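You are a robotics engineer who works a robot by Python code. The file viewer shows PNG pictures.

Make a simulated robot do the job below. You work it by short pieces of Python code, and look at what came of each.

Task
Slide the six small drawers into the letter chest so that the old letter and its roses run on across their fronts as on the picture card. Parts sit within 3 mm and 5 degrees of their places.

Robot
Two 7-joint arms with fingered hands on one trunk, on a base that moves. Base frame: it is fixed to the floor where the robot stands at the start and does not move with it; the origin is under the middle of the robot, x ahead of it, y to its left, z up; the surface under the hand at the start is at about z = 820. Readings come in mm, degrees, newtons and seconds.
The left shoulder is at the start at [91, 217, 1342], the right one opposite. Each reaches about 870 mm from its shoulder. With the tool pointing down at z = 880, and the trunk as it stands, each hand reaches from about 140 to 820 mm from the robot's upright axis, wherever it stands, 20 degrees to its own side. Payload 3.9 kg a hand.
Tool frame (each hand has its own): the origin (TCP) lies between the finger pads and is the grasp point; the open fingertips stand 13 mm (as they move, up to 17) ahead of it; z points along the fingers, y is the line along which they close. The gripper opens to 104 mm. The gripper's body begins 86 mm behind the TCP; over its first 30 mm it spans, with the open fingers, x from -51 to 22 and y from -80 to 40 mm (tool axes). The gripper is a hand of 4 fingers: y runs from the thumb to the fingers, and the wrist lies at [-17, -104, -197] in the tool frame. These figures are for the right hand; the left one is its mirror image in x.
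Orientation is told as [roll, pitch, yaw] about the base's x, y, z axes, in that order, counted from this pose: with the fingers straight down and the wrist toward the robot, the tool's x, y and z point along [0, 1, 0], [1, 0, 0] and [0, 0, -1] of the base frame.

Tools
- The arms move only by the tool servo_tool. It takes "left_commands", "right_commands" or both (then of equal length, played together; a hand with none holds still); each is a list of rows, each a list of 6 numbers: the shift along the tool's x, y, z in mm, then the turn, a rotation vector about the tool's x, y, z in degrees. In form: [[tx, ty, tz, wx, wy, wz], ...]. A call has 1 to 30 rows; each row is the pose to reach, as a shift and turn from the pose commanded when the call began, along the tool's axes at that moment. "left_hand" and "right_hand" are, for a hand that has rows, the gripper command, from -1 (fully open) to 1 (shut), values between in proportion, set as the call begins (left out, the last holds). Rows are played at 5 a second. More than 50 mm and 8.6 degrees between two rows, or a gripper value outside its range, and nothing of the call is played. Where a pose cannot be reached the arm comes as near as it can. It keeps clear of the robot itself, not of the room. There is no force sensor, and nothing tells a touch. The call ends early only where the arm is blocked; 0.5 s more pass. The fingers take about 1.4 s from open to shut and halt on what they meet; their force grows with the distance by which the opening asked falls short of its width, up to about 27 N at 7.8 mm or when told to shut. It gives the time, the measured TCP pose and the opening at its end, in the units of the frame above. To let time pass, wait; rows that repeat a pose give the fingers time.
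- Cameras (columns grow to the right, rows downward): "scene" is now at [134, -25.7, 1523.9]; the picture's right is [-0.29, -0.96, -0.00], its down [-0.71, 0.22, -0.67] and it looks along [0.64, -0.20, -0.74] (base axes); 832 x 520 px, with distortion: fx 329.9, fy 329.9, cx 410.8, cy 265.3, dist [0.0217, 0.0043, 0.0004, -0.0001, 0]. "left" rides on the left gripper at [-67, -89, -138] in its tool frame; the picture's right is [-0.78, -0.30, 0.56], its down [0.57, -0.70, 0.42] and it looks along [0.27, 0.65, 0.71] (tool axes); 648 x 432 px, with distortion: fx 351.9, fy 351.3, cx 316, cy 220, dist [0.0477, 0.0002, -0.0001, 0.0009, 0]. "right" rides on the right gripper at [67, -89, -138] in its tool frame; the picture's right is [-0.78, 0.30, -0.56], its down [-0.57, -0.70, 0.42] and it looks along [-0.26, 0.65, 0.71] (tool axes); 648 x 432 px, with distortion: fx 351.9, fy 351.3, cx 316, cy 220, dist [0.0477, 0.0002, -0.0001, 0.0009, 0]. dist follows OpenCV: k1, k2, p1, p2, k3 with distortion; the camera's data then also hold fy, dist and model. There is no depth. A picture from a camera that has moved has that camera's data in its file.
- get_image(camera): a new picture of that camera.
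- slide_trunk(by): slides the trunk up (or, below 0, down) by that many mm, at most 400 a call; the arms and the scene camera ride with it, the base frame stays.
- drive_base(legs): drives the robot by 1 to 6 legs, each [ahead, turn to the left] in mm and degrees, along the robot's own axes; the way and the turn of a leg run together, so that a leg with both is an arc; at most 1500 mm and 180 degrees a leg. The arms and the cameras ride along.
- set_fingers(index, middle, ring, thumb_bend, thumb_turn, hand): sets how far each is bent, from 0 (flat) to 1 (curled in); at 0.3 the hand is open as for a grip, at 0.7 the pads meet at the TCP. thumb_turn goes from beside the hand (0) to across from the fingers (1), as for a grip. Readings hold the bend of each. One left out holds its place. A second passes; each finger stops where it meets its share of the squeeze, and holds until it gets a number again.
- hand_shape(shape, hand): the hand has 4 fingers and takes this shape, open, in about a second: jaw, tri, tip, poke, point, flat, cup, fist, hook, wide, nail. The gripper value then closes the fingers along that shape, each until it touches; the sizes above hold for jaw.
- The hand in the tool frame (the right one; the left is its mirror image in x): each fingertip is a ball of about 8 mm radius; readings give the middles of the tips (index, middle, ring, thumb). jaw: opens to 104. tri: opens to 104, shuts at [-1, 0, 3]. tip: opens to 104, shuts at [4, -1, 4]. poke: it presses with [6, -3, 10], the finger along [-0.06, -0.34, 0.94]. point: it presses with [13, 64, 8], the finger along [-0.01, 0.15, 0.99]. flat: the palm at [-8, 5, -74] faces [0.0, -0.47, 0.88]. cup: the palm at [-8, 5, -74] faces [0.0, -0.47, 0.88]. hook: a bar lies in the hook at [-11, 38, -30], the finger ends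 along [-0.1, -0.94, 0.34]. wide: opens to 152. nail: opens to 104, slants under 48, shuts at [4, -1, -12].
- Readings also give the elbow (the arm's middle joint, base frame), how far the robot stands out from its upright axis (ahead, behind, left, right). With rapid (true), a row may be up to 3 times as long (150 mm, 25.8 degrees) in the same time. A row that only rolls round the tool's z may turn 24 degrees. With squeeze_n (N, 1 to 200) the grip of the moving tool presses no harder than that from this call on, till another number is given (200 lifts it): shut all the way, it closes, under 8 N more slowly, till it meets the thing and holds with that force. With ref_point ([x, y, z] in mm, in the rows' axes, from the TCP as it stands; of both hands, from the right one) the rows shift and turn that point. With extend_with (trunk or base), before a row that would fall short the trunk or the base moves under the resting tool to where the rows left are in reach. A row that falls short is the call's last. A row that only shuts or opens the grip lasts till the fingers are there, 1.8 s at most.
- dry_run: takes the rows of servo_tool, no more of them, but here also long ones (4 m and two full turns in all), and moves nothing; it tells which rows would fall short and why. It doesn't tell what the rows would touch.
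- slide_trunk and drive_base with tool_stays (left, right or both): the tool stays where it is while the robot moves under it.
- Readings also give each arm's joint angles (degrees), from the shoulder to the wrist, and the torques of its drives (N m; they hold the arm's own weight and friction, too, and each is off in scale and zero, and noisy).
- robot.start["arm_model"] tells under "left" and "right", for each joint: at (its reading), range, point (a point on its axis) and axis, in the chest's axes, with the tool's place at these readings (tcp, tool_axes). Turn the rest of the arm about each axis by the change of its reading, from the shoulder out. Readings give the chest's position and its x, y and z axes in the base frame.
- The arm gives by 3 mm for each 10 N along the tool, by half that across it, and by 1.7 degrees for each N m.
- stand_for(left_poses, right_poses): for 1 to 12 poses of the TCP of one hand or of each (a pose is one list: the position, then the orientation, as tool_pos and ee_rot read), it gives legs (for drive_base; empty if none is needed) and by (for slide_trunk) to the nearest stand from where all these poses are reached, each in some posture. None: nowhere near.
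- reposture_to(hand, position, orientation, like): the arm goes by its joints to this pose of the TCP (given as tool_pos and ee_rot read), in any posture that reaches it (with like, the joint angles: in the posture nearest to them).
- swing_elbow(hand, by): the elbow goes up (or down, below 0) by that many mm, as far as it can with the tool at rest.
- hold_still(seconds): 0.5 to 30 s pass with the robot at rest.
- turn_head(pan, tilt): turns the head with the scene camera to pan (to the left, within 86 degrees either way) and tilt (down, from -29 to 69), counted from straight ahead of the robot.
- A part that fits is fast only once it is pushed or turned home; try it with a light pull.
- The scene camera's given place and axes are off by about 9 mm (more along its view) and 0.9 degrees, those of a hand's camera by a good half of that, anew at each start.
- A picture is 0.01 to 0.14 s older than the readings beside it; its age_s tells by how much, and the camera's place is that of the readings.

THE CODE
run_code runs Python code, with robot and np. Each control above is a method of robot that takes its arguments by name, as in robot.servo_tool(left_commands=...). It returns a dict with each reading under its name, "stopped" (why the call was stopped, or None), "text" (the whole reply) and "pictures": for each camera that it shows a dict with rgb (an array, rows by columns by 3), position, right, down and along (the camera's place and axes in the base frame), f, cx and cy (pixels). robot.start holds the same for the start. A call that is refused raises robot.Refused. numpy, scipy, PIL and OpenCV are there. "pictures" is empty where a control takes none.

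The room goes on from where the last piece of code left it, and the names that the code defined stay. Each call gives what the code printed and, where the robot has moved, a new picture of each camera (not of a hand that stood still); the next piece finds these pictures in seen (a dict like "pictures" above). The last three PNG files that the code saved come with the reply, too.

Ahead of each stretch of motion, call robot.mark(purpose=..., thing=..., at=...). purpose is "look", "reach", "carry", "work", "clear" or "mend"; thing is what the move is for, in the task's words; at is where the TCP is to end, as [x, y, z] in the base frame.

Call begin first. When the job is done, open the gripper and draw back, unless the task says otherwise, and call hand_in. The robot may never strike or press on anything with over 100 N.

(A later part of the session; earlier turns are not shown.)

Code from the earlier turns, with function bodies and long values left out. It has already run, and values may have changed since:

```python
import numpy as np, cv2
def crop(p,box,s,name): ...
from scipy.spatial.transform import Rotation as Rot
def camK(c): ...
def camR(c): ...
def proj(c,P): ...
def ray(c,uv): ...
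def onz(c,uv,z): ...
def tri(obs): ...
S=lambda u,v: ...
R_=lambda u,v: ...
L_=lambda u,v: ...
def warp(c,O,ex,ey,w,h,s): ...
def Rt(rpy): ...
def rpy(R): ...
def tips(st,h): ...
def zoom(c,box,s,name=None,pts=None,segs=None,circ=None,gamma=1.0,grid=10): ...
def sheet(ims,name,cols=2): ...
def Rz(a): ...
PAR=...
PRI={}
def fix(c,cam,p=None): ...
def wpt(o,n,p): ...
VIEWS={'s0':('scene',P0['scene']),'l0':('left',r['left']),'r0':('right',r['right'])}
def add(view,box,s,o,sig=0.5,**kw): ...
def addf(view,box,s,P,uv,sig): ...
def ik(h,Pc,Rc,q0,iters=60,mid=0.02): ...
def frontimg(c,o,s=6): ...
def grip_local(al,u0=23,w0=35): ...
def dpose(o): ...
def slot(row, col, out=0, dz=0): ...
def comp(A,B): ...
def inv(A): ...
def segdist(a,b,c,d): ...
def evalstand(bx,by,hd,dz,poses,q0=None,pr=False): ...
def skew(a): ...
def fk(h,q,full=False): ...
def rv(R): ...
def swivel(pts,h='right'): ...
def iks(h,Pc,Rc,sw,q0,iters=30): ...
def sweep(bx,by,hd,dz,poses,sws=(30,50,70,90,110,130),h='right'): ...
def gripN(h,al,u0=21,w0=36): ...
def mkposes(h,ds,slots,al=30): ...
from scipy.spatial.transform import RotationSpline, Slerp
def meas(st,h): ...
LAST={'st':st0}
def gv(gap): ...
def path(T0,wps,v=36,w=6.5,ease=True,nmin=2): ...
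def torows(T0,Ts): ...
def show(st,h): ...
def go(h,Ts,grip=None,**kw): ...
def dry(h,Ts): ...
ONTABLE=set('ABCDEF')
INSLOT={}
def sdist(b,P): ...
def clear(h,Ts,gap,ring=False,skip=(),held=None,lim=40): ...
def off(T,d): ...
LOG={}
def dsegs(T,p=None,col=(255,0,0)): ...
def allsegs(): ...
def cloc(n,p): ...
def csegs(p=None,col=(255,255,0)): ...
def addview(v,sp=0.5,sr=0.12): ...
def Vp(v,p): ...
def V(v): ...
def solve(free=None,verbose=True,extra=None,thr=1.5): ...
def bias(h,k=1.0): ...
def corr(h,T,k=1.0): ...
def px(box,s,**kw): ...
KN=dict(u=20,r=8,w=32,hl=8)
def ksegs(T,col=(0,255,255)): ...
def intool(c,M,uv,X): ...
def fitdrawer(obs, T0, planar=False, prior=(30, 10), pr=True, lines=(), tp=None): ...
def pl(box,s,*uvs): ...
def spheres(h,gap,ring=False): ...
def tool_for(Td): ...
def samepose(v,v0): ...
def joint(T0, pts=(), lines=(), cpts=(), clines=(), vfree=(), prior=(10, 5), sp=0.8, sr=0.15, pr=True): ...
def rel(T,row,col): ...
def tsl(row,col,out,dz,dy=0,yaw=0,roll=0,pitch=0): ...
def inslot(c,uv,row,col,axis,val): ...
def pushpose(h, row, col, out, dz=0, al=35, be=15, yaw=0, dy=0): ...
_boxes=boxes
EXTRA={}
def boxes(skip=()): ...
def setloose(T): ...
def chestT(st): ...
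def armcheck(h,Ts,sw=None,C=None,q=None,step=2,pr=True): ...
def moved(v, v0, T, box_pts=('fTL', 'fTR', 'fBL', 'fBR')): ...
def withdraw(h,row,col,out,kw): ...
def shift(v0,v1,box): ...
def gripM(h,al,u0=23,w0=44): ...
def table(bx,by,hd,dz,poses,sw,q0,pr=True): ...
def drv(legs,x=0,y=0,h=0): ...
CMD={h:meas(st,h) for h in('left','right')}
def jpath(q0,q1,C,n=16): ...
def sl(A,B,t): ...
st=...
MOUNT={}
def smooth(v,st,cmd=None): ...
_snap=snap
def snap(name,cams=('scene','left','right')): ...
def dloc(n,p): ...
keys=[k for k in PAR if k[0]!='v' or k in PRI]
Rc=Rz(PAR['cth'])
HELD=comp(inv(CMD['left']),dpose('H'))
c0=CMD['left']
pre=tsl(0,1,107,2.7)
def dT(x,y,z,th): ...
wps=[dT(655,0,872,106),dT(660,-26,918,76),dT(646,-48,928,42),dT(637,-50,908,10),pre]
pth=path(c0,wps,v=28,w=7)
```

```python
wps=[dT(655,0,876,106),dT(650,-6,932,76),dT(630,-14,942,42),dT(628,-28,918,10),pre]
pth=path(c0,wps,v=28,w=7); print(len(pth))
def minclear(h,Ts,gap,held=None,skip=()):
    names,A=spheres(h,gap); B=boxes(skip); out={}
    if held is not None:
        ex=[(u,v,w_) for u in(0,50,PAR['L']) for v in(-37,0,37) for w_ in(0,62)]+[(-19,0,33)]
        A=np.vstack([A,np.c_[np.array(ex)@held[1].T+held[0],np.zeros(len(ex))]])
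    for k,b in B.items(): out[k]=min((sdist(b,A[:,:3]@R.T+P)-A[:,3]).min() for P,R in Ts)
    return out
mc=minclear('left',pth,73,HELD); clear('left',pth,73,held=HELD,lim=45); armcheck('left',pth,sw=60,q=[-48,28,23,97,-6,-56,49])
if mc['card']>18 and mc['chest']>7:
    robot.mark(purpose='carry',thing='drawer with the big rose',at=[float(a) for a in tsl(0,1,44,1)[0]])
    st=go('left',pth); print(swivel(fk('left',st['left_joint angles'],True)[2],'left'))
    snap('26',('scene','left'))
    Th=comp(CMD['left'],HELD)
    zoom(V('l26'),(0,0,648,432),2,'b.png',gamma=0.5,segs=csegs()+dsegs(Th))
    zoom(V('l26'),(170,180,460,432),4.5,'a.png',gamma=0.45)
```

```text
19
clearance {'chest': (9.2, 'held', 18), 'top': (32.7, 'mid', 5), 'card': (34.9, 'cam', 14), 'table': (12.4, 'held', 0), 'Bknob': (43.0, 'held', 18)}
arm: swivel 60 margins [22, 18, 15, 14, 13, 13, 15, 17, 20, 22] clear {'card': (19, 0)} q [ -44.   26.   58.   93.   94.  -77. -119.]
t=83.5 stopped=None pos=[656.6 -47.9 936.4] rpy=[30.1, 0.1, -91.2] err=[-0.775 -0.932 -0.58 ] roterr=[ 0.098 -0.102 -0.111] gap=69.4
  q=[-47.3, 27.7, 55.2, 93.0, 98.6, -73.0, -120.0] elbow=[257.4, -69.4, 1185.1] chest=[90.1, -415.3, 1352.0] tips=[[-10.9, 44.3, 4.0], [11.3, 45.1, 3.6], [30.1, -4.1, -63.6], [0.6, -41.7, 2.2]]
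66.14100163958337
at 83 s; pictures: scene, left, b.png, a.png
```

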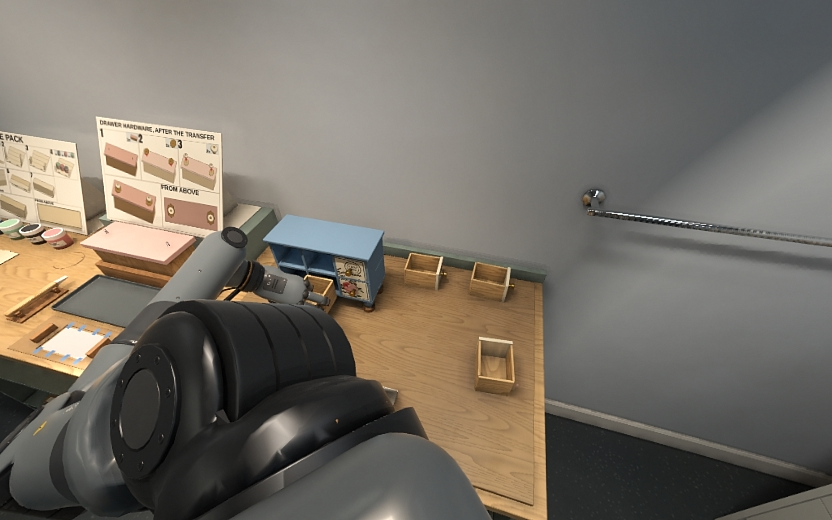

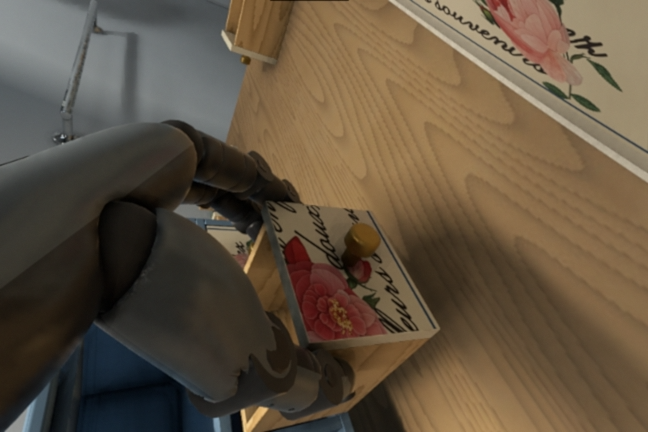

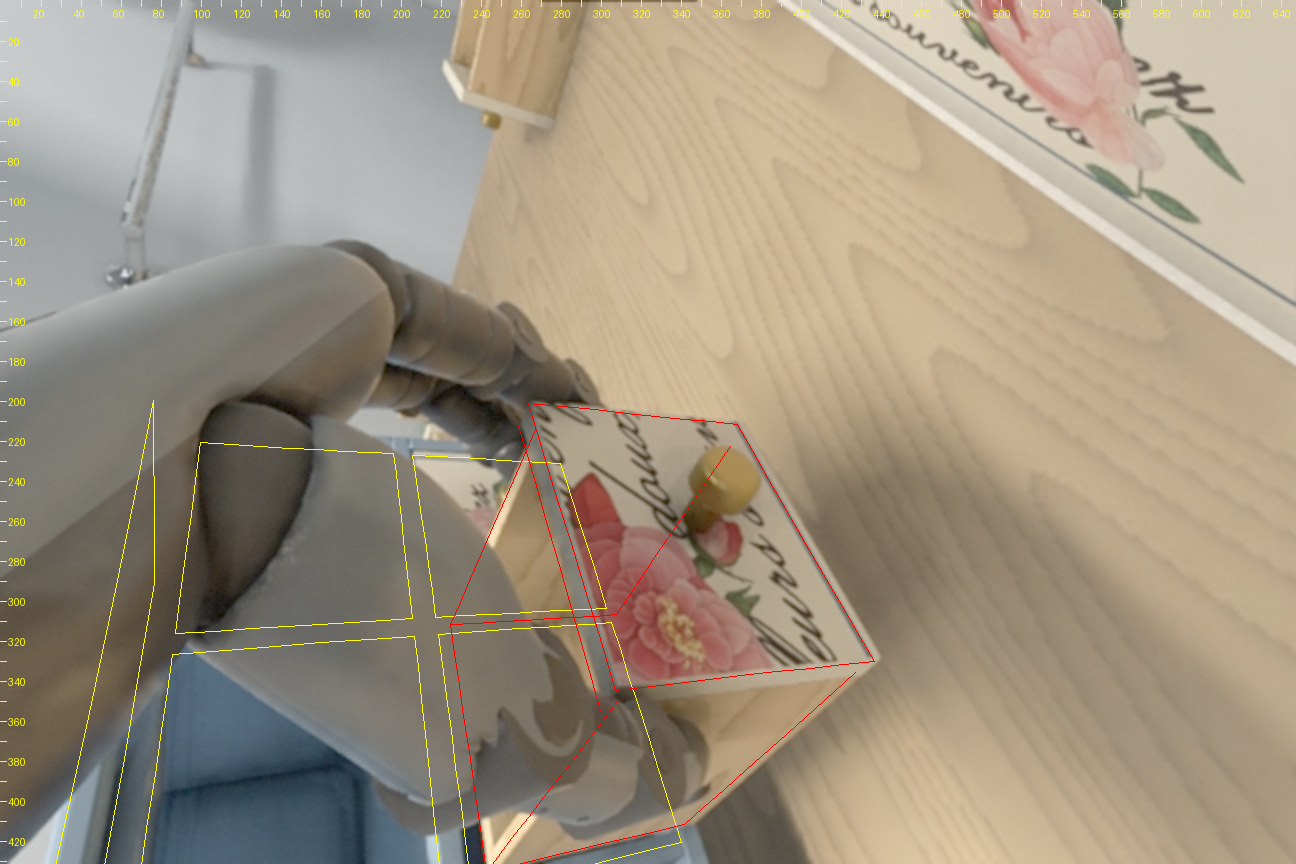

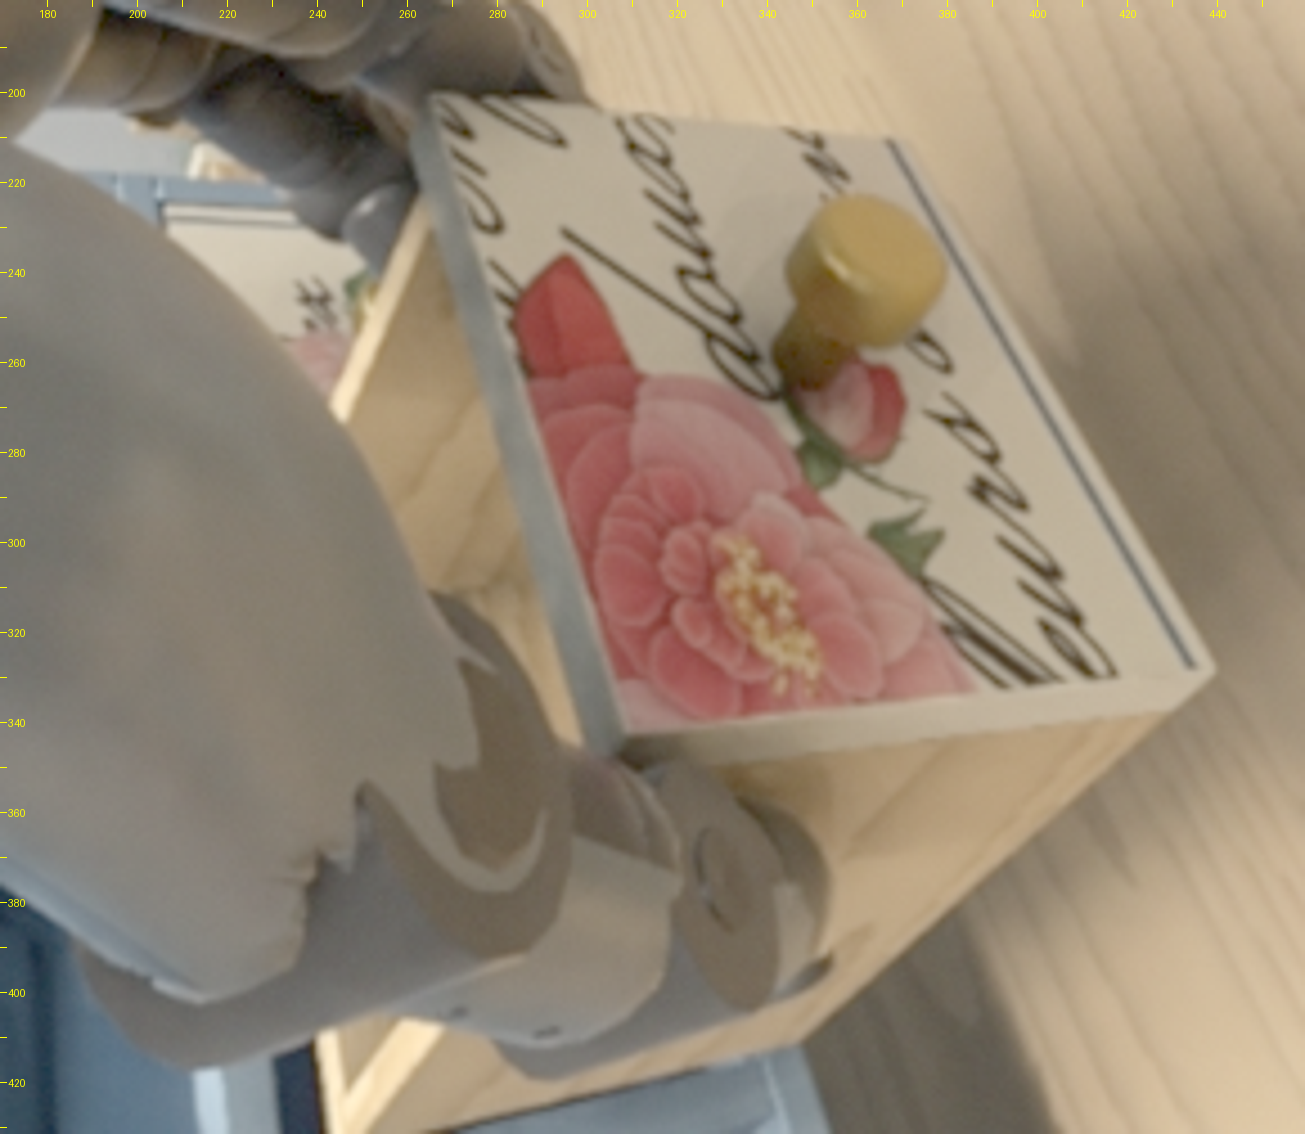

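```python
b=(170,180)
a26=dict(pts=[('l26',px(b,4.5,fTR=(429,91),fTL=(624,733),fBL=(1216,668),gBL=(1172,708),fBR=(905,138),bBL=(800,1044)))],
 lines=[('l26','bTL','bTR',pl(b,4.5,(316,1035),(329,1130))),('l26','bBL','bTL',pl(b,4.5,(700,1069),(480,1124)))],
 cpts=[('l26',px(b,4.5,o02TR=(164,203),o01BL=(766,1062)))],
 clines=[('l26','o01TL','o01TR',pl(b,4.5,(272,1062),(280,1130))),('l26','o11BL','o11BR',pl(b,4.5,(219,1075),(227,1130)))])
T26=joint(Th,**a26,vfree=['l26'],sp=1.2); rel(T26,0,1)
zoom(V('l26'),(190,380,370,432),8,'a.png',gamma=0.45)
zoom(V('l26'),(190,380,370,432),8,'b.png',gamma=0.45,segs=csegs()+dsegs(T26))
sheet([zoom(V('s26'),(280,225,390,320),7,gamma=0.6),zoom(V('s26'),(280,225,390,320),7,gamma=0.6,segs=csegs()+dsegs(T26))],'c.png')
```

```text
sd [0.8   0.53  0.489 0.22  0.256 0.206] views [-0.088 -0.013 -0.006  0.695  1.781 -0.922] 
  res [-0.5 -0.4  0.1 -0.2  0.2  0.3  0.   0.3 -0.5 -0.3 -1.8  0.9 -1.3 -1.4  0.1 -0.4 -0.4 -0.3 -0.4  0.6 -1.3 -1.4  0.3  0.7]
front [-108.658    2.756    2.681] rear [-10.84    3.809   1.703] rpy [0.411 0.573 0.617]
at 83 s; pictures: a.png, b.png, c.png
```

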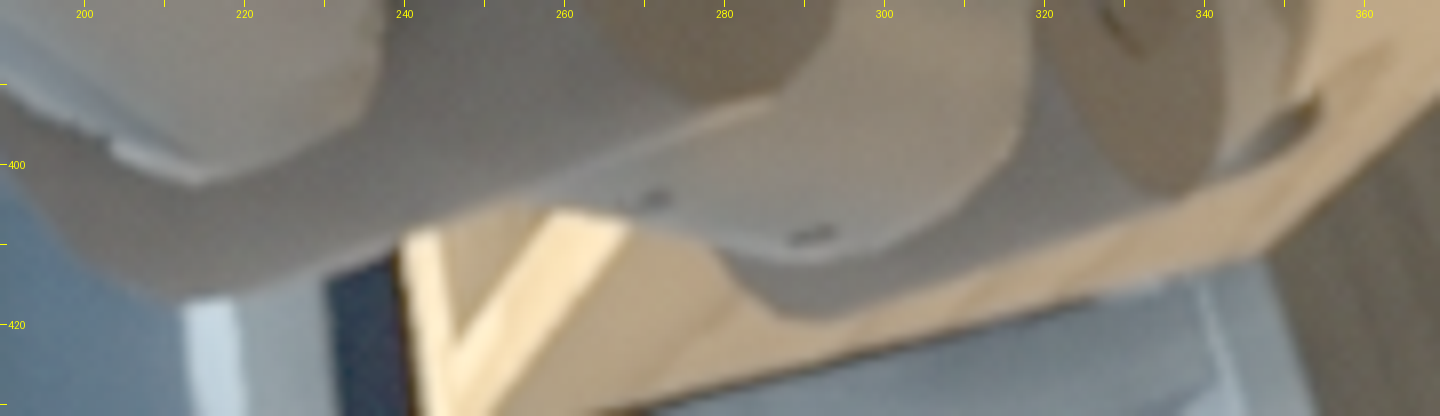

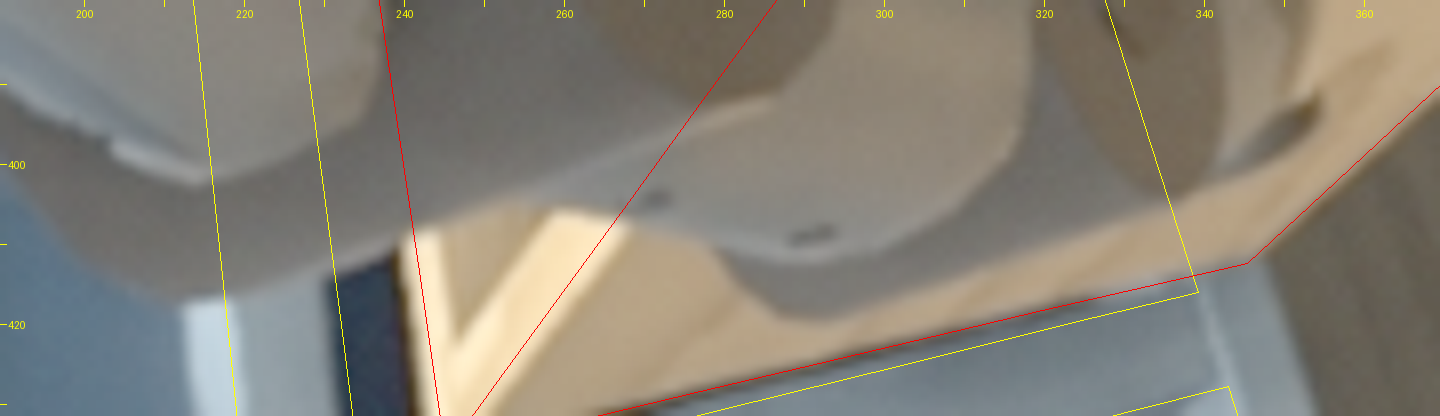

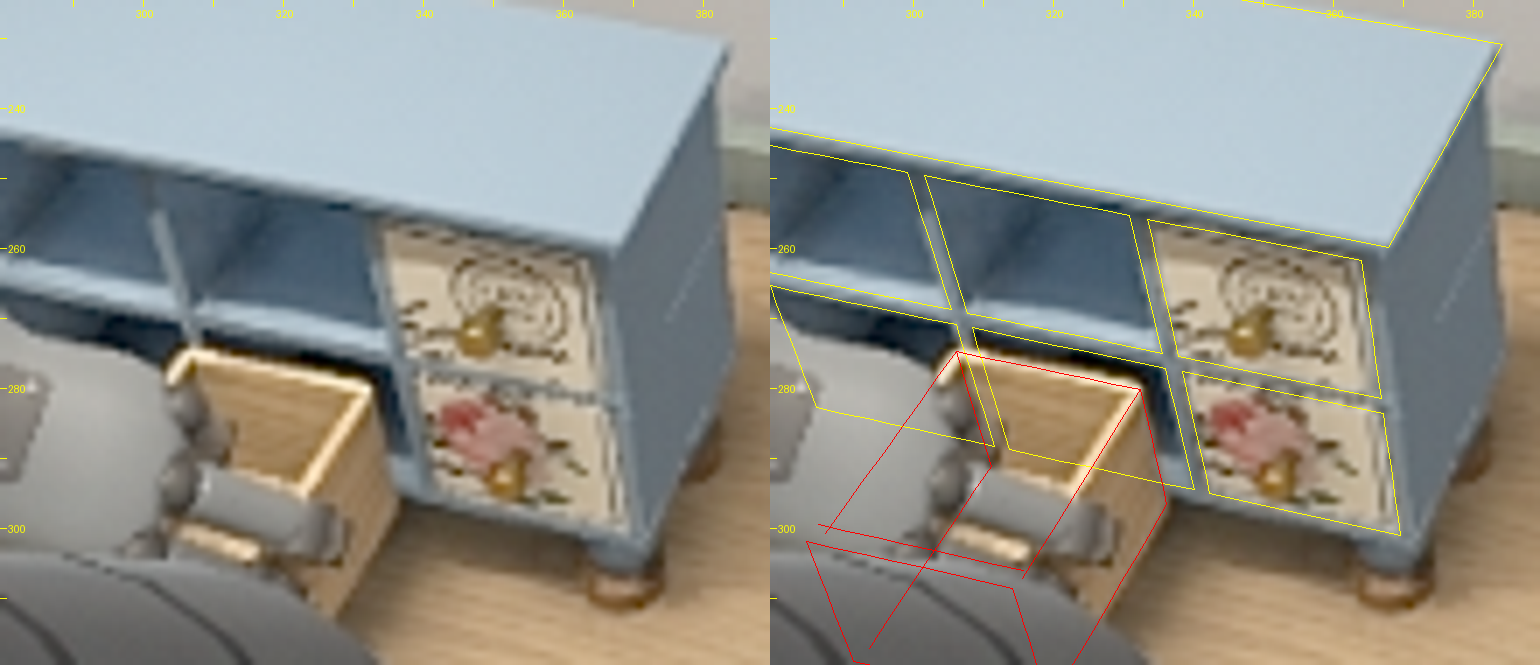

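```python
HELD=comp(inv(CMD['left']),T26)
ins=[tsl(0,1,o,dz,0.1) for o,dz in((105,2.5),(101,2.5),(94,2.5),(84,2.3),(73,2.0),(62,1.6),(53,1.2),(47,0.8),(44.5,0.5))]
clear('left',ins,73,lim=40); armcheck('left',ins)
st=go('left',ins)
snap('27',('scene','left'))
Th=comp(CMD['left'],HELD)
zoom(V('l27'),(80,100,480,432),3,'a.png',gamma=0.5,segs=dsegs(Th)+csegs())
print(st['left_joint torques'],LOG['26']['left_joint torques'])
```

```text
clearance {'chest': (1.8, 'ringc', 8), 'top': (15.5, 'ringc', 8), 'Bknob': (24.2, 'idx', 8), 'Aknob': (18.9, 'mid', 8)}
arm: swivel 66 margins [19, 20, 22, 25, 26] clear {'card': (59, 0), 'top': (78, 8)} q [ -40.   38.   52.   81.  101.  -72. -121.]
t=85.8 stopped=None pos=[721.5 -50.1 934.9] rpy=[30.7, -0.3, -91.5] err=[ 0.567  1.438 -0.109] roterr=[ 0.109 -0.131  0.207] gap=69.5
  q=[-38.6, 36.6, 53.6, 81.0, 97.5, -73.6, -120.5] elbow=[318.7, -74.9, 1184.3] chest=[90.1, -415.4, 1352.0] tips=[[-10.9, 44.3, 4.0], [11.3, 45.1, 3.6], [30.1, -4.1, -63.6], [-0.8, -42.3, 3.7]]
[-3.84, 13.49, 7.66, 4.42, 0.29, 0.04, -0.07] [-7.17, 9.78, 8.55, 5.27, 0.35, 0.21, -0.04]
at 86 s; pictures: scene, left, a.png
```

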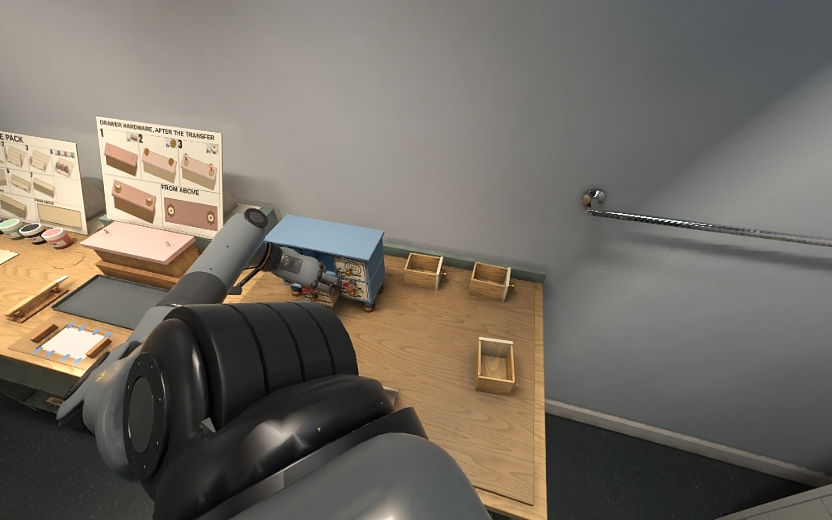

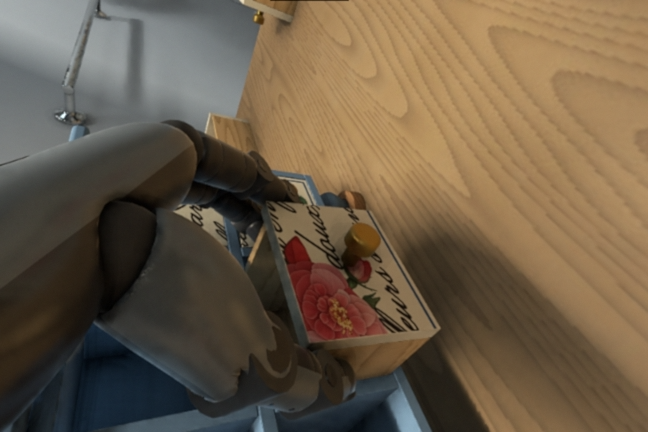

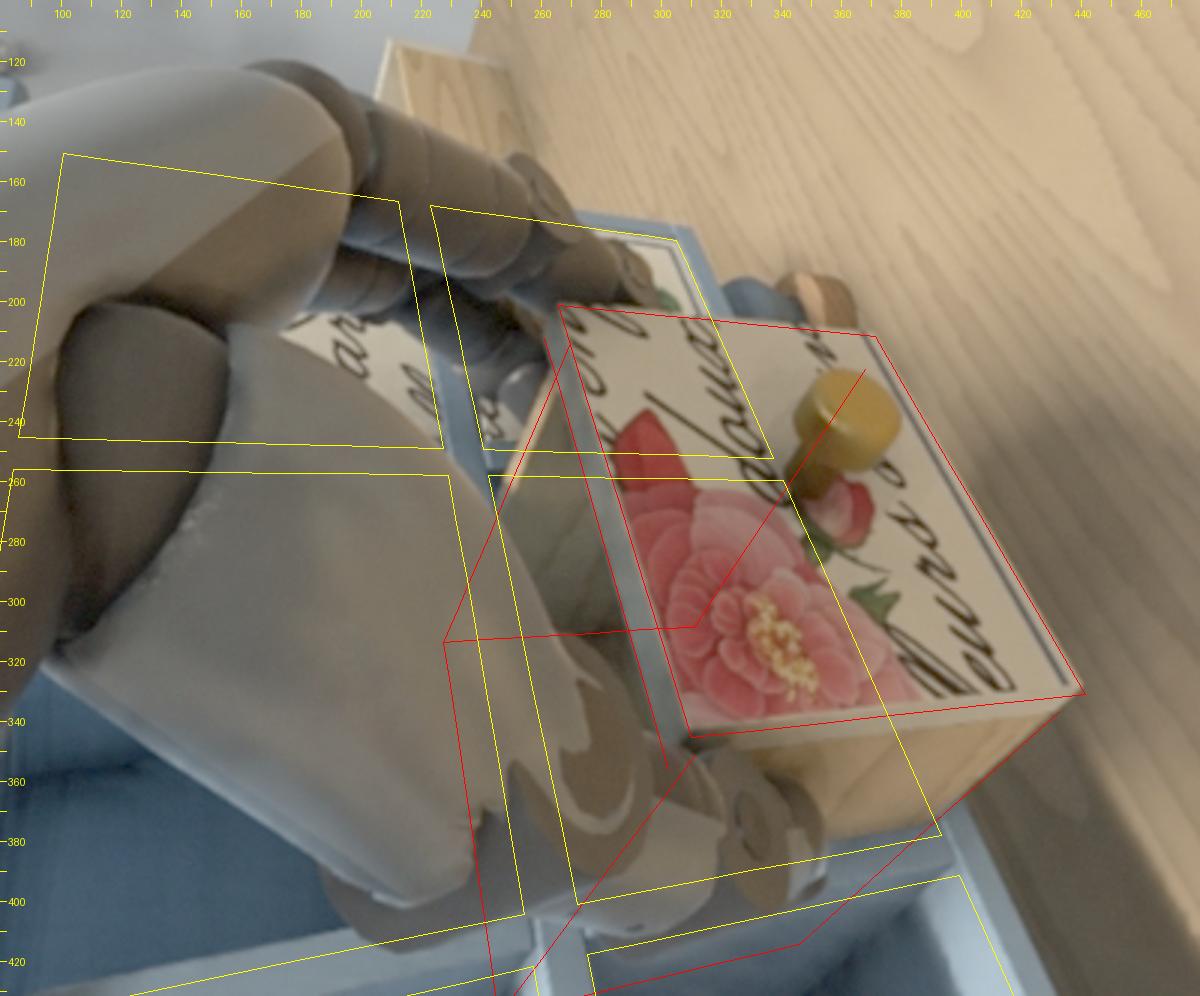

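```python
kw=dict(al=33,be=12,yaw=0)
def withdraw(h,row,col,out,kw,dy=0):
    s=1 if h=='right' else -1; c0=CMD[h]; Rc=Rz(PAR['cth'])
    p1=pushpose(h,row,col,out+10,-6,dy=dy,**kw); k2=dict(kw); k2['be']=kw['be']*0.6
    mid=pushpose(h,row,col,out+10,3,dy=36*s,**k2)
    wps=[off(c0,Rc@[-3,-1.5*s,4]),(c0[0]+Rc@[-32,-2*s,8],Slerp([0,1],Rot.from_matrix([c0[1],mid[1]]))(0.5).as_matrix()),mid,p1]
    pth=[c0]+path(c0,wps,v=20,w=4)
    setloose(slot(row,col,out)); clear(h,pth,96,lim=40); armcheck(h,pth+[pushpose(h,row,col,0,**kw)]); setloose(None)
    clear(h,[pushpose(h,row,col,o,**kw) for o in(44,20,0)],96)
    return pth
pth=withdraw('left',0,1,44.5,kw,dy=-1.5)
robot.mark(purpose='reach',thing='knob of the big-rose drawer',at=[float(a) for a in pth[-1][0]])
st=go('left',pth,grip=gv(98))
snap('28',('scene','left'))
zoom(V('l28'),(170,160,390,380),4,'a.png',gamma=0.5,segs=dsegs(slot(0,1,44.5))+ksegs(slot(0,1,44.5)),circ=tips(st,'left'))
zoom(V('s28'),(280,235,390,320),8,'c.png',gamma=0.6,segs=ksegs(slot(0,1,44.5)),circ=tips(st,'left')[1:2])
```

```text
clearance {'chest': (1.8, 'ringc', 0), 'top': (15.5, 'ringc', 0), 'Bknob': (13.3, 'idx', 0), 'Aknob': (13.6, 'mid', 0), 'dr': (3.7, 'th', 0), 'drknob': (9.5, 'mid', 8)}
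arm: swivel 62 margins [28, 24, 21, 20, 21, 25] clear {'card': (54, 6), 'top': (78, 0)} q [ -41.   35.   54.   83.   88.  -70. -125.]
clearance {'chest': (17.4, 'ringc', 2), 'top': (37.6, 'ringc', 2)}
t=89.2 stopped=None pos=[654.8   4.3 922. ] rpy=[32.8, 12.2, -91.9] err=[ 0.285  0.481 -0.261] roterr=[ 0.206  0.189 -0.027] gap=98.2
  q=[-48.4, 27.6, 54.3, 91.4, 90.5, -68.3, -126.6] elbow=[250.3, -70.9, 1193.7] chest=[89.9, -415.4, 1352.0] tips=[[-11.4, 56.3, 4.0], [12.0, 57.1, 3.7], [29.4, -6.4, -53.9], [0.0, -58.4, 1.5]]
at 89 s; pictures: scene, left, a.png, c.png
```

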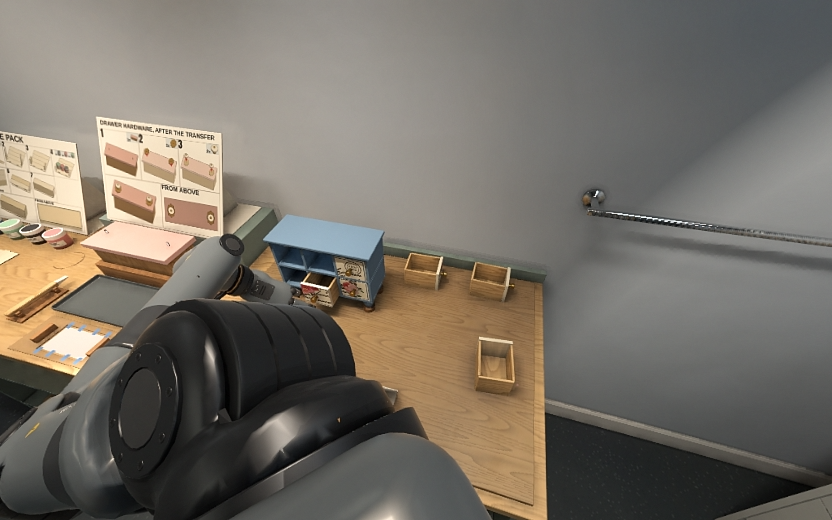

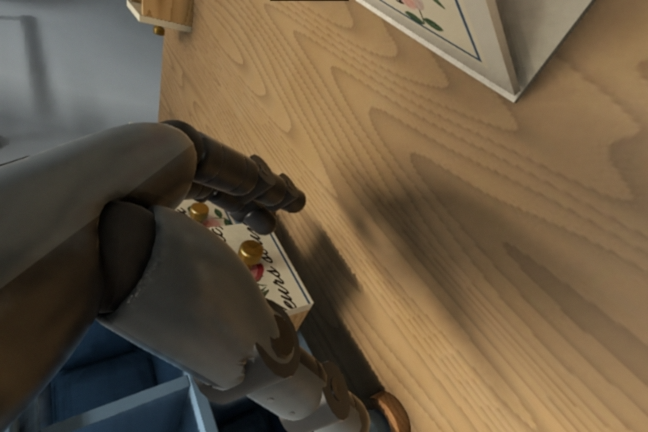

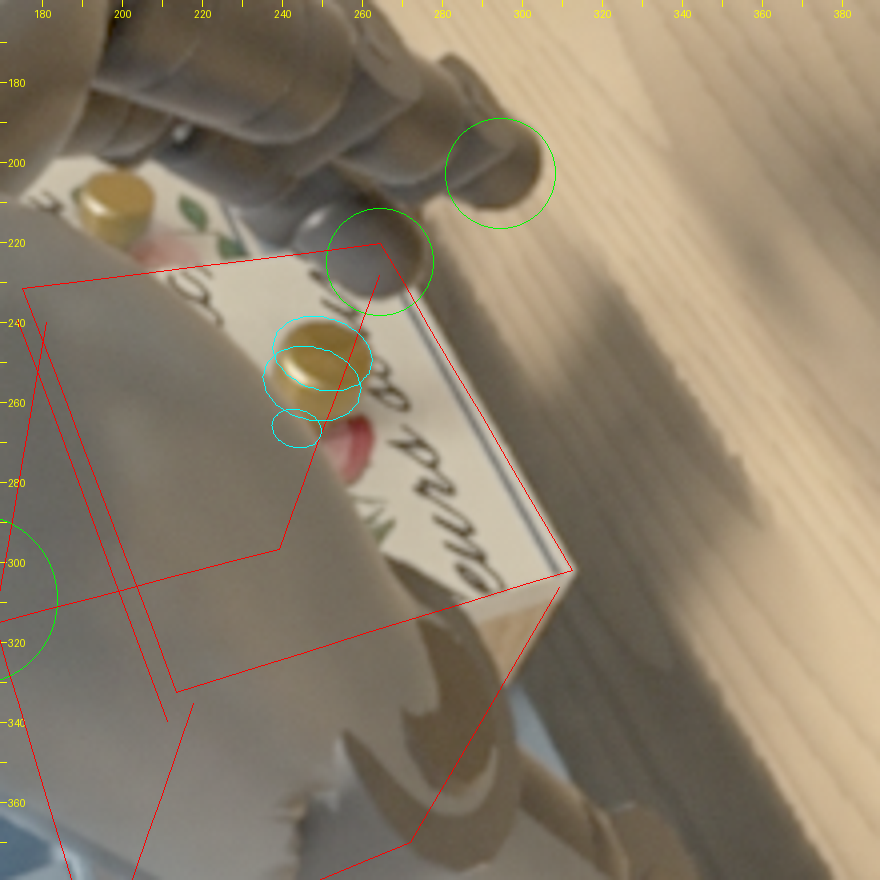

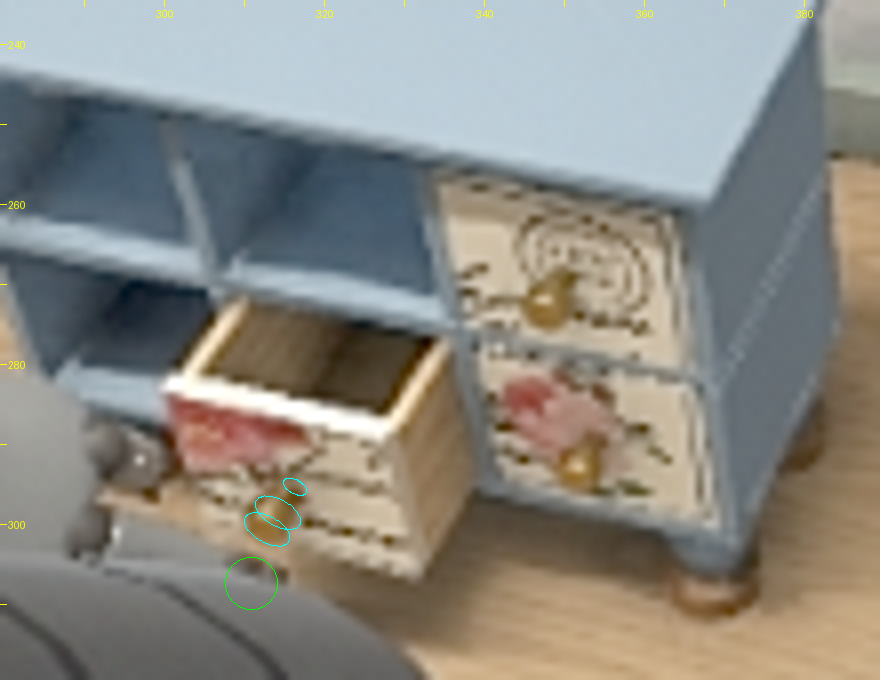

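```python
ph=[pushpose('left',0,1,o,dz,dy=dy,**kw) for o,dz,dy in((50,-3,-0.5),(43,-1.5,0),(34,-1,0),(25,-1,0),(17,-1,0),(10,-1,0),(4.5,-1,0),(1.2,-1,0),(-0.8,-1,0))]
robot.mark(purpose='work',thing='push the big-rose drawer home',at=[float(a) for a in ph[-1][0]])
st=go('left',ph)
snap('29',('scene','left'))
zoom(V('l29'),(170,160,390,400),4,'a.png',gamma=0.5,segs=ksegs(slot(0,1,0)),circ=tips(st,'left'))
zoom(V('s29'),(280,235,390,320),8,'c.png',gamma=0.6)
print(st['left_joint torques'],LOG['28']['left_joint torques'])
```

```text
t=91.2 stopped=None pos=[707.9   4.6 926.7] rpy=[32.7, 12.2, -92.1] err=[-1.934  1.049 -0.561] roterr=[ 0.21   0.286 -0.206] gap=98.2
  q=[-42.1, 35.8, 53.3, 82.3, 89.8, -69.1, -125.5] elbow=[303.3, -67.4, 1187.2] chest=[91.3, -416.5, 1352.3] tips=[[-11.4, 56.3, 4.0], [12.0, 57.1, 3.7], [29.4, -6.4, -53.9], [0.0, -58.4, 1.5]]
[-3.87, 14.77, 9.1, 4.8, 0.2, 0.84, 0.06] [-7.66, 10.74, 7.82, 4.51, -0.17, 0.3, 0.05]
at 91 s; pictures: scene, left, a.png, c.png
```

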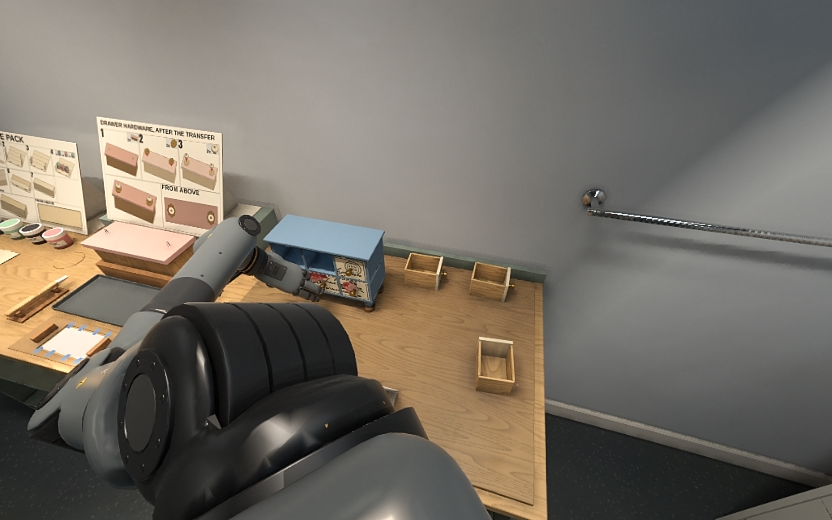

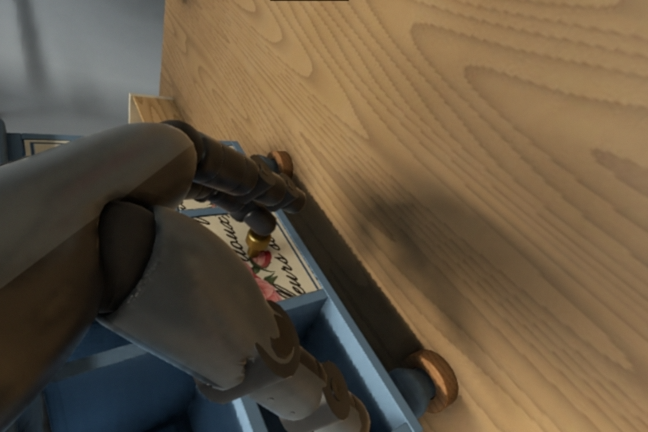

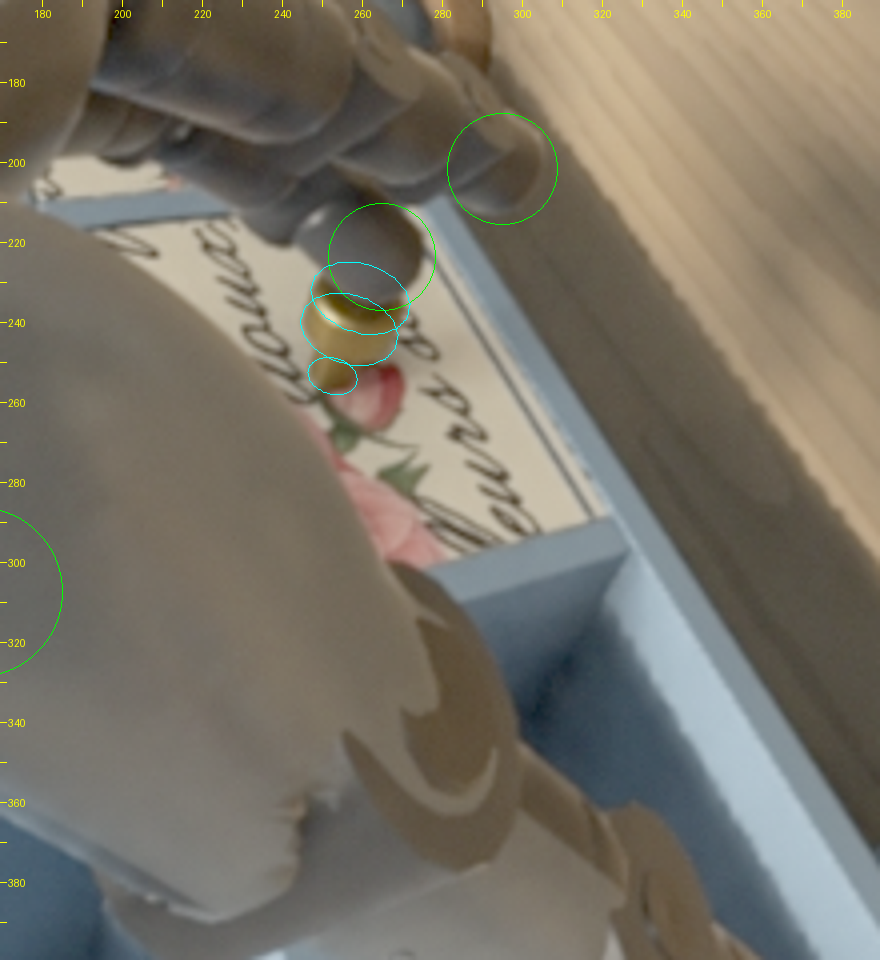

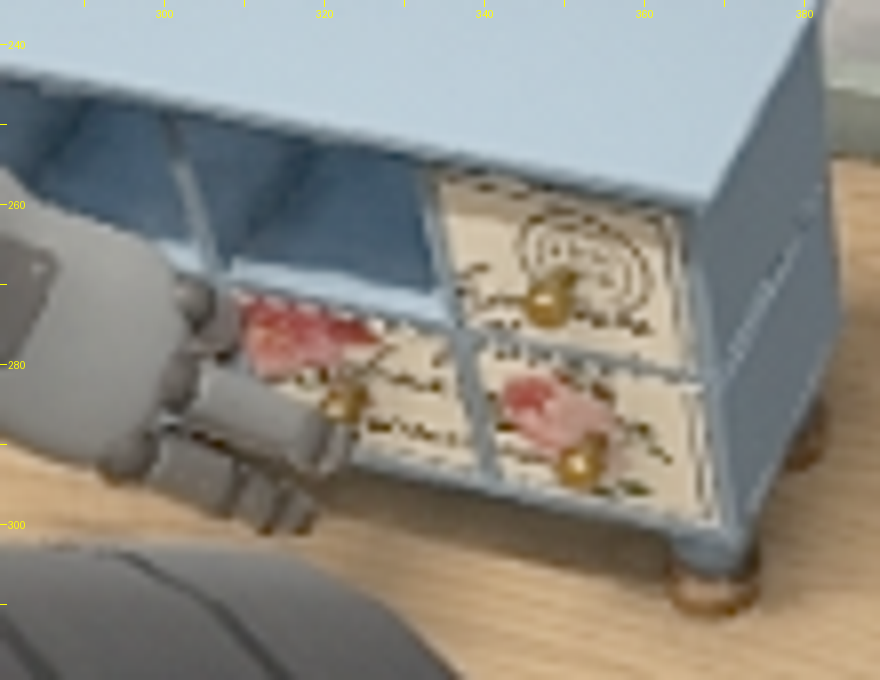

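```python
INSLOT['D']=(0,1)
sheet([zoom(V('l22'),(360,180,430,250),8,gamma=0.6),zoom(V('s29'),(500,245,570,315),8,gamma=0.6),zoom(V('s0'),(465,150,535,220),8,gamma=0.6)],'a.png',3)
sheet([zoom(V('l22'),(280,5,350,75),6,gamma=0.6),zoom(V('s29'),(560,170,630,240),6,gamma=0.6),zoom(V('s0'),(500,55,570,125),6,gamma=0.6)],'b.png',3)
```

```text
at 91 s; pictures: a.png, b.png
```

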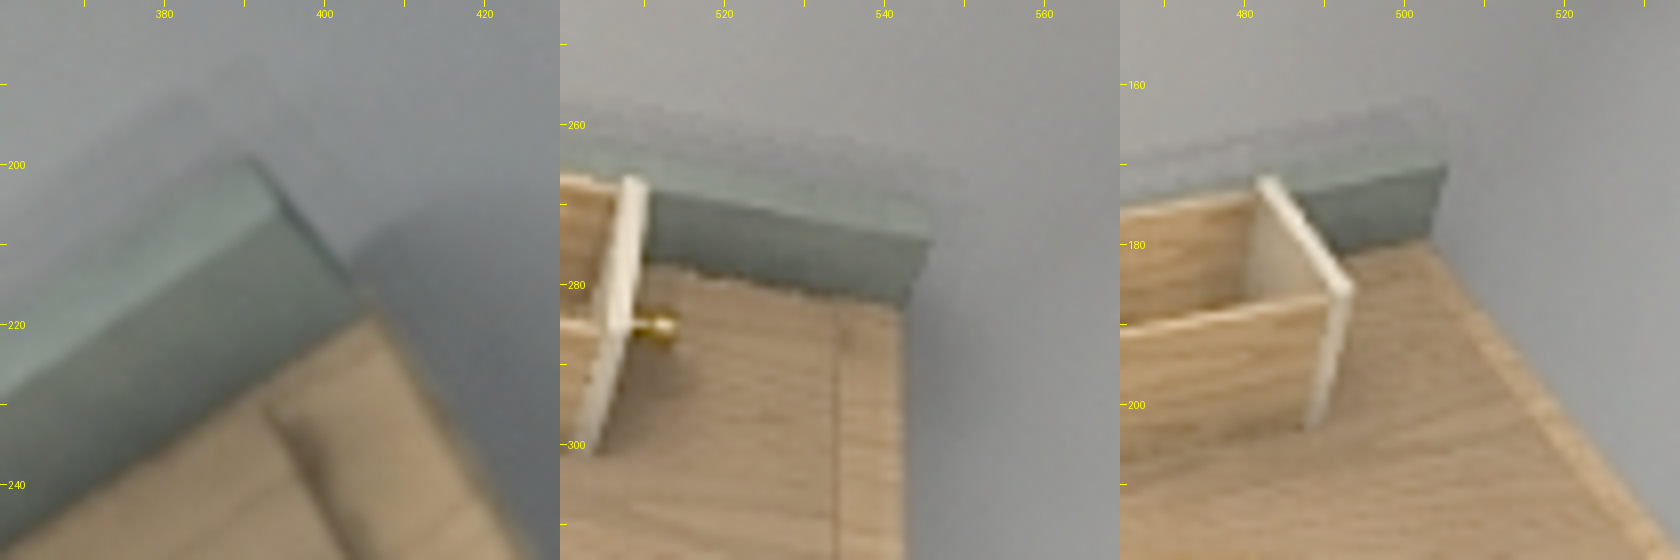

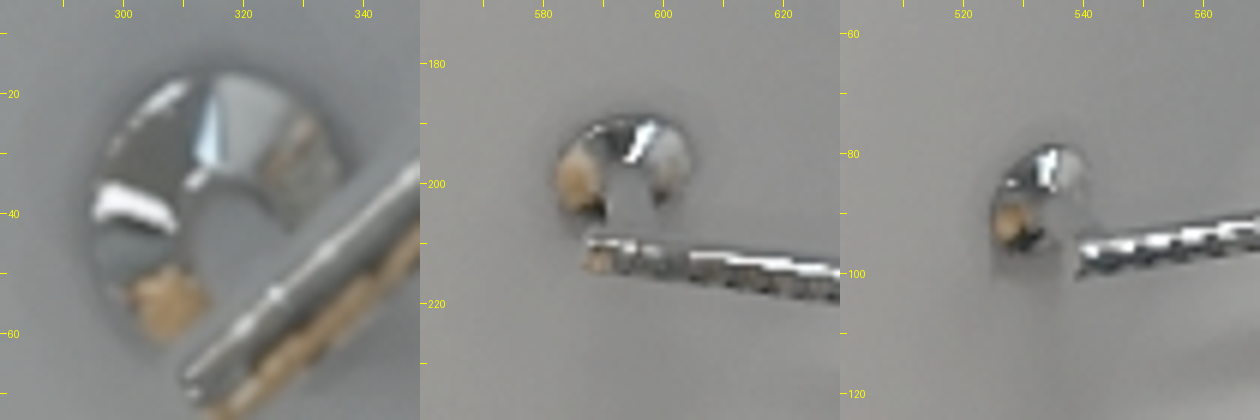

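```python
def o3(b,s,*uvs):
    W=(b[0][2]-b[0][0])*s
    return [(V(v),(bb[0]+(u-i*W)/s-.5,bb[1]+w_/s-.5)) for i,(v,bb,(u,w_)) in enumerate(zip(('l22','s29','s0'),b,uvs))]
b=[(360,180,430,250),(500,245,570,315),(465,150,535,220)]
rt=tri(o3(b,8,(275,195),(933,240),(1448,168))); print('rail top front',rt)
print('rail bottom front',tri(o3(b,8,(373,313),(905,309),(1428,240))))
print('rail top back',onz(V('l22'),(360+248/8-.5,180+152/8-.5),rt[0][2]))
b=[(280,5,350,75),(560,170,630,240),(500,55,570,125)]
print('wall fitting',tri(o3(b,6,(222,205),(623,175),(1042,197))),'bar end',tri(o3(b,6,(197,395),(587,253),(1080,258))))
```

```text
rail top front (array([ 982.233, -633.121,  858.194]), [array([1.7, 1.7]), array([ 0. , -0.4]), array([-0.2, -0.7])])
rail bottom front (array([ 981.97 , -632.728,  820.594]), [array([0.7, 0.5]), array([-0.1, -0.1]), array([-0.1, -0.3])])
rail top back [1001.455 -632.472  858.194]
wall fitting (array([1011.003, -680.082, 1104.623]), [array([-0. ,  1.9]), array([ 0.7, -0.9]), array([0.1, 0.3])]) bar end (array([ 944.136, -658.21 , 1106.268]), [array([-0.2,  1.8]), array([ 0.8, -0.3]), array([-0.1, -0. ])])
at 91 s; pictures: none, as the robot has not moved
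```

```python
WALLX=1011
def boxes(skip=()):
    B=_boxes(skip); B.update(EXTRA); Rc=Rz(PAR['cth'])
    B['rail']=(np.array([WALLX,-330,PAR['zt']]),Rc,[-20,-305,0],[0,600,26])
    B['bar']=(np.array([944,-658,1106.]),Rc,[-10,-600,-10],[70,5,10])
    return B
GL=off(gripN('left',30,21.5,48),[0,2,0])
TE=comp(dpose('E'),GL); preE=comp(dpose('E'),off(GL,[-8,0,40])); c0=CMD['left']
wps=[off(c0,Rc@[-26,0,18]),(np.array([672,-90,1040.]),sl(c0,preE,0.3)),(np.array([720,-250,1070.]),sl(c0,preE,0.68)),(np.array([860,-330,1000.]),sl(c0,preE,0.95)),preE]
pth=path(c0,wps,v=38,w=7); print(len(pth))
clear('left',pth[1:]+path(preE,[TE]),98,lim=60); armcheck('left',pth+[TE]); armcheck('left',pth+[TE],sw=45); dry('left',pth+[TE]);
```

```text
20
clearance {'chest': (12.9, 'mid', 6), 'top': (7.7, 'mid', 6), 'table': (31.0, 'idx', 22), 'rail': (26.9, 'idx', 22), 'wall': (41.6, 'mid', 18), 'E': (4.9, 'idx', 22), 'Eknob': (36.5, 'idx', 22), 'Aknob': (21.9, 'mid', 3), 'Dknob': (26.4, 'mid', 0)}
arm: swivel 65 margins [22, 16, 11, 8, 7, 9, 21, 33, 37, 45, 52] clear {'card': (75, 0)} q [ 12.  51. -26.  62.   8. -63.  56.]
arm: swivel 45 margins [33, 29, 23, 10, 6, 9, 22, 31, 36, 44, 52] clear {'card': (58, 0)} q [ 11.  41.  -9.  59.  -5. -63.  46.]
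every row is in reach
left fingertips at the last pose, as now bent (base frame): [[958.0, -320.0, 872.0], [959.0, -300.0, 883.0], [895.0, -313.0, 943.0], [844.0, -312.0, 880.0]]
at 91 s; pictures: scene
```

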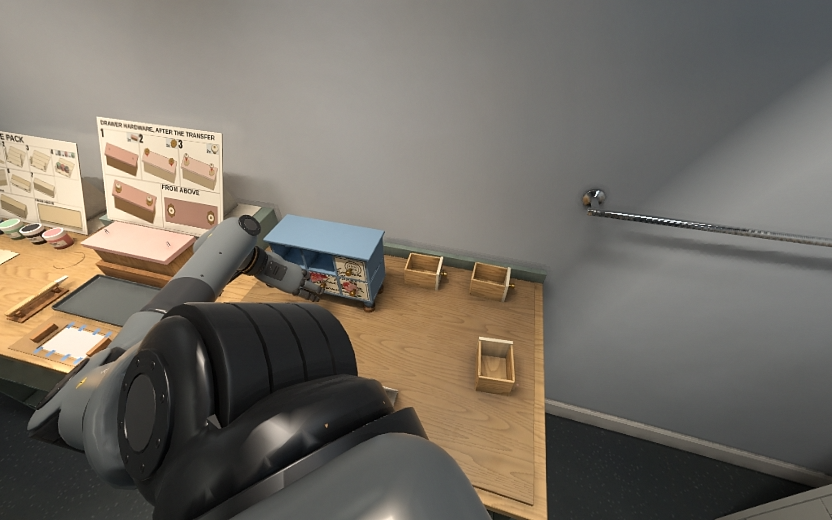

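```python
wps=[off(c0,Rc@[-28,0,18]),(np.array([655,-90,1000.]),sl(c0,preE,0.22)),(np.array([672,-240,1005.]),sl(c0,preE,0.55)),(np.array([780,-325,995.]),sl(c0,preE,0.88)),preE]
pth=path(c0,wps,v=38,w=7); print(len(pth))
clear('left',pth[1:]+path(preE,[TE]),98,lim=60); armcheck('left',pth+[TE]); armcheck('left',pth+[TE],sw=45); o=dry('left',pth+[TE])
mc=minclear('left',pth[2:],98)
if min(mc[k] for k in('card','chest','top','Aknob','Bknob'))>18 and 'every row is in reach' in o['text']:
    robot.mark(purpose='reach',thing='drawer with the red bud',at=[float(a) for a in TE[0]])
    st=go('left',pth); print(swivel(fk('left',st['left_joint angles'],True)[2],'left'))
    snap('30',('scene','left'))
    zoom(V('l30'),(0,0,648,432),2,'a.png',gamma=0.6,segs=allsegs(),circ=tips(st,'left'))
```

```text
19
clearance {'chest': (38.4, 'mid', 5), 'top': (42.2, 'mid', 5), 'card': (54.9, 'cam', 1), 'table': (31.0, 'idx', 21), 'rail': (26.9, 'idx', 21), 'wall': (41.6, 'mid', 17), 'E': (4.9, 'idx', 21), 'Eknob': (36.5, 'idx', 21), 'Aknob': (27.3, 'mid', 3), 'Dknob': (30.7, 'mid', 0)}
arm: swivel 65 margins [22, 15, 10, 8, 9, 14, 26, 34, 41, 46, 52] clear {'card': (75, 0)} q [ 12.  51. -26.  62.   8. -63.  56.]
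arm: swivel 45 margins [33, 28, 19, 9, 8, 14, 27, 33, 41, 46, 52] clear {'card': (57, 14)} q [ 11.  41.  -9.  59.  -5. -63.  46.]
every row is in reach
left fingertips at the last pose, as now bent (base frame): [[958.0, -320.0, 872.0], [959.0, -300.0, 883.0], [895.0, -313.0, 943.0], [844.0, -312.0, 880.0]]
t=95.5 stopped=None pos=[ 902.3 -320.6  921.1] rpy=[29.9, 0.0, 0.7] err=[ 0.372 -0.416 -0.197] roterr=[-0.1   -0.001  0.077] gap=98.2
  q=[15.8, 24.3, 18.6, 62.6, -25.3, -65.2, 26.7] elbow=[464.8, -308.6, 1106.8] chest=[90.2, -415.8, 1351.0] tips=[[-11.4, 56.3, 4.0], [12.0, 57.1, 3.7], [29.4, -6.4, -53.9], [0.0, -58.4, 1.5]]
13.39832623268487
at 95 s; pictures: scene, left, a.png
```

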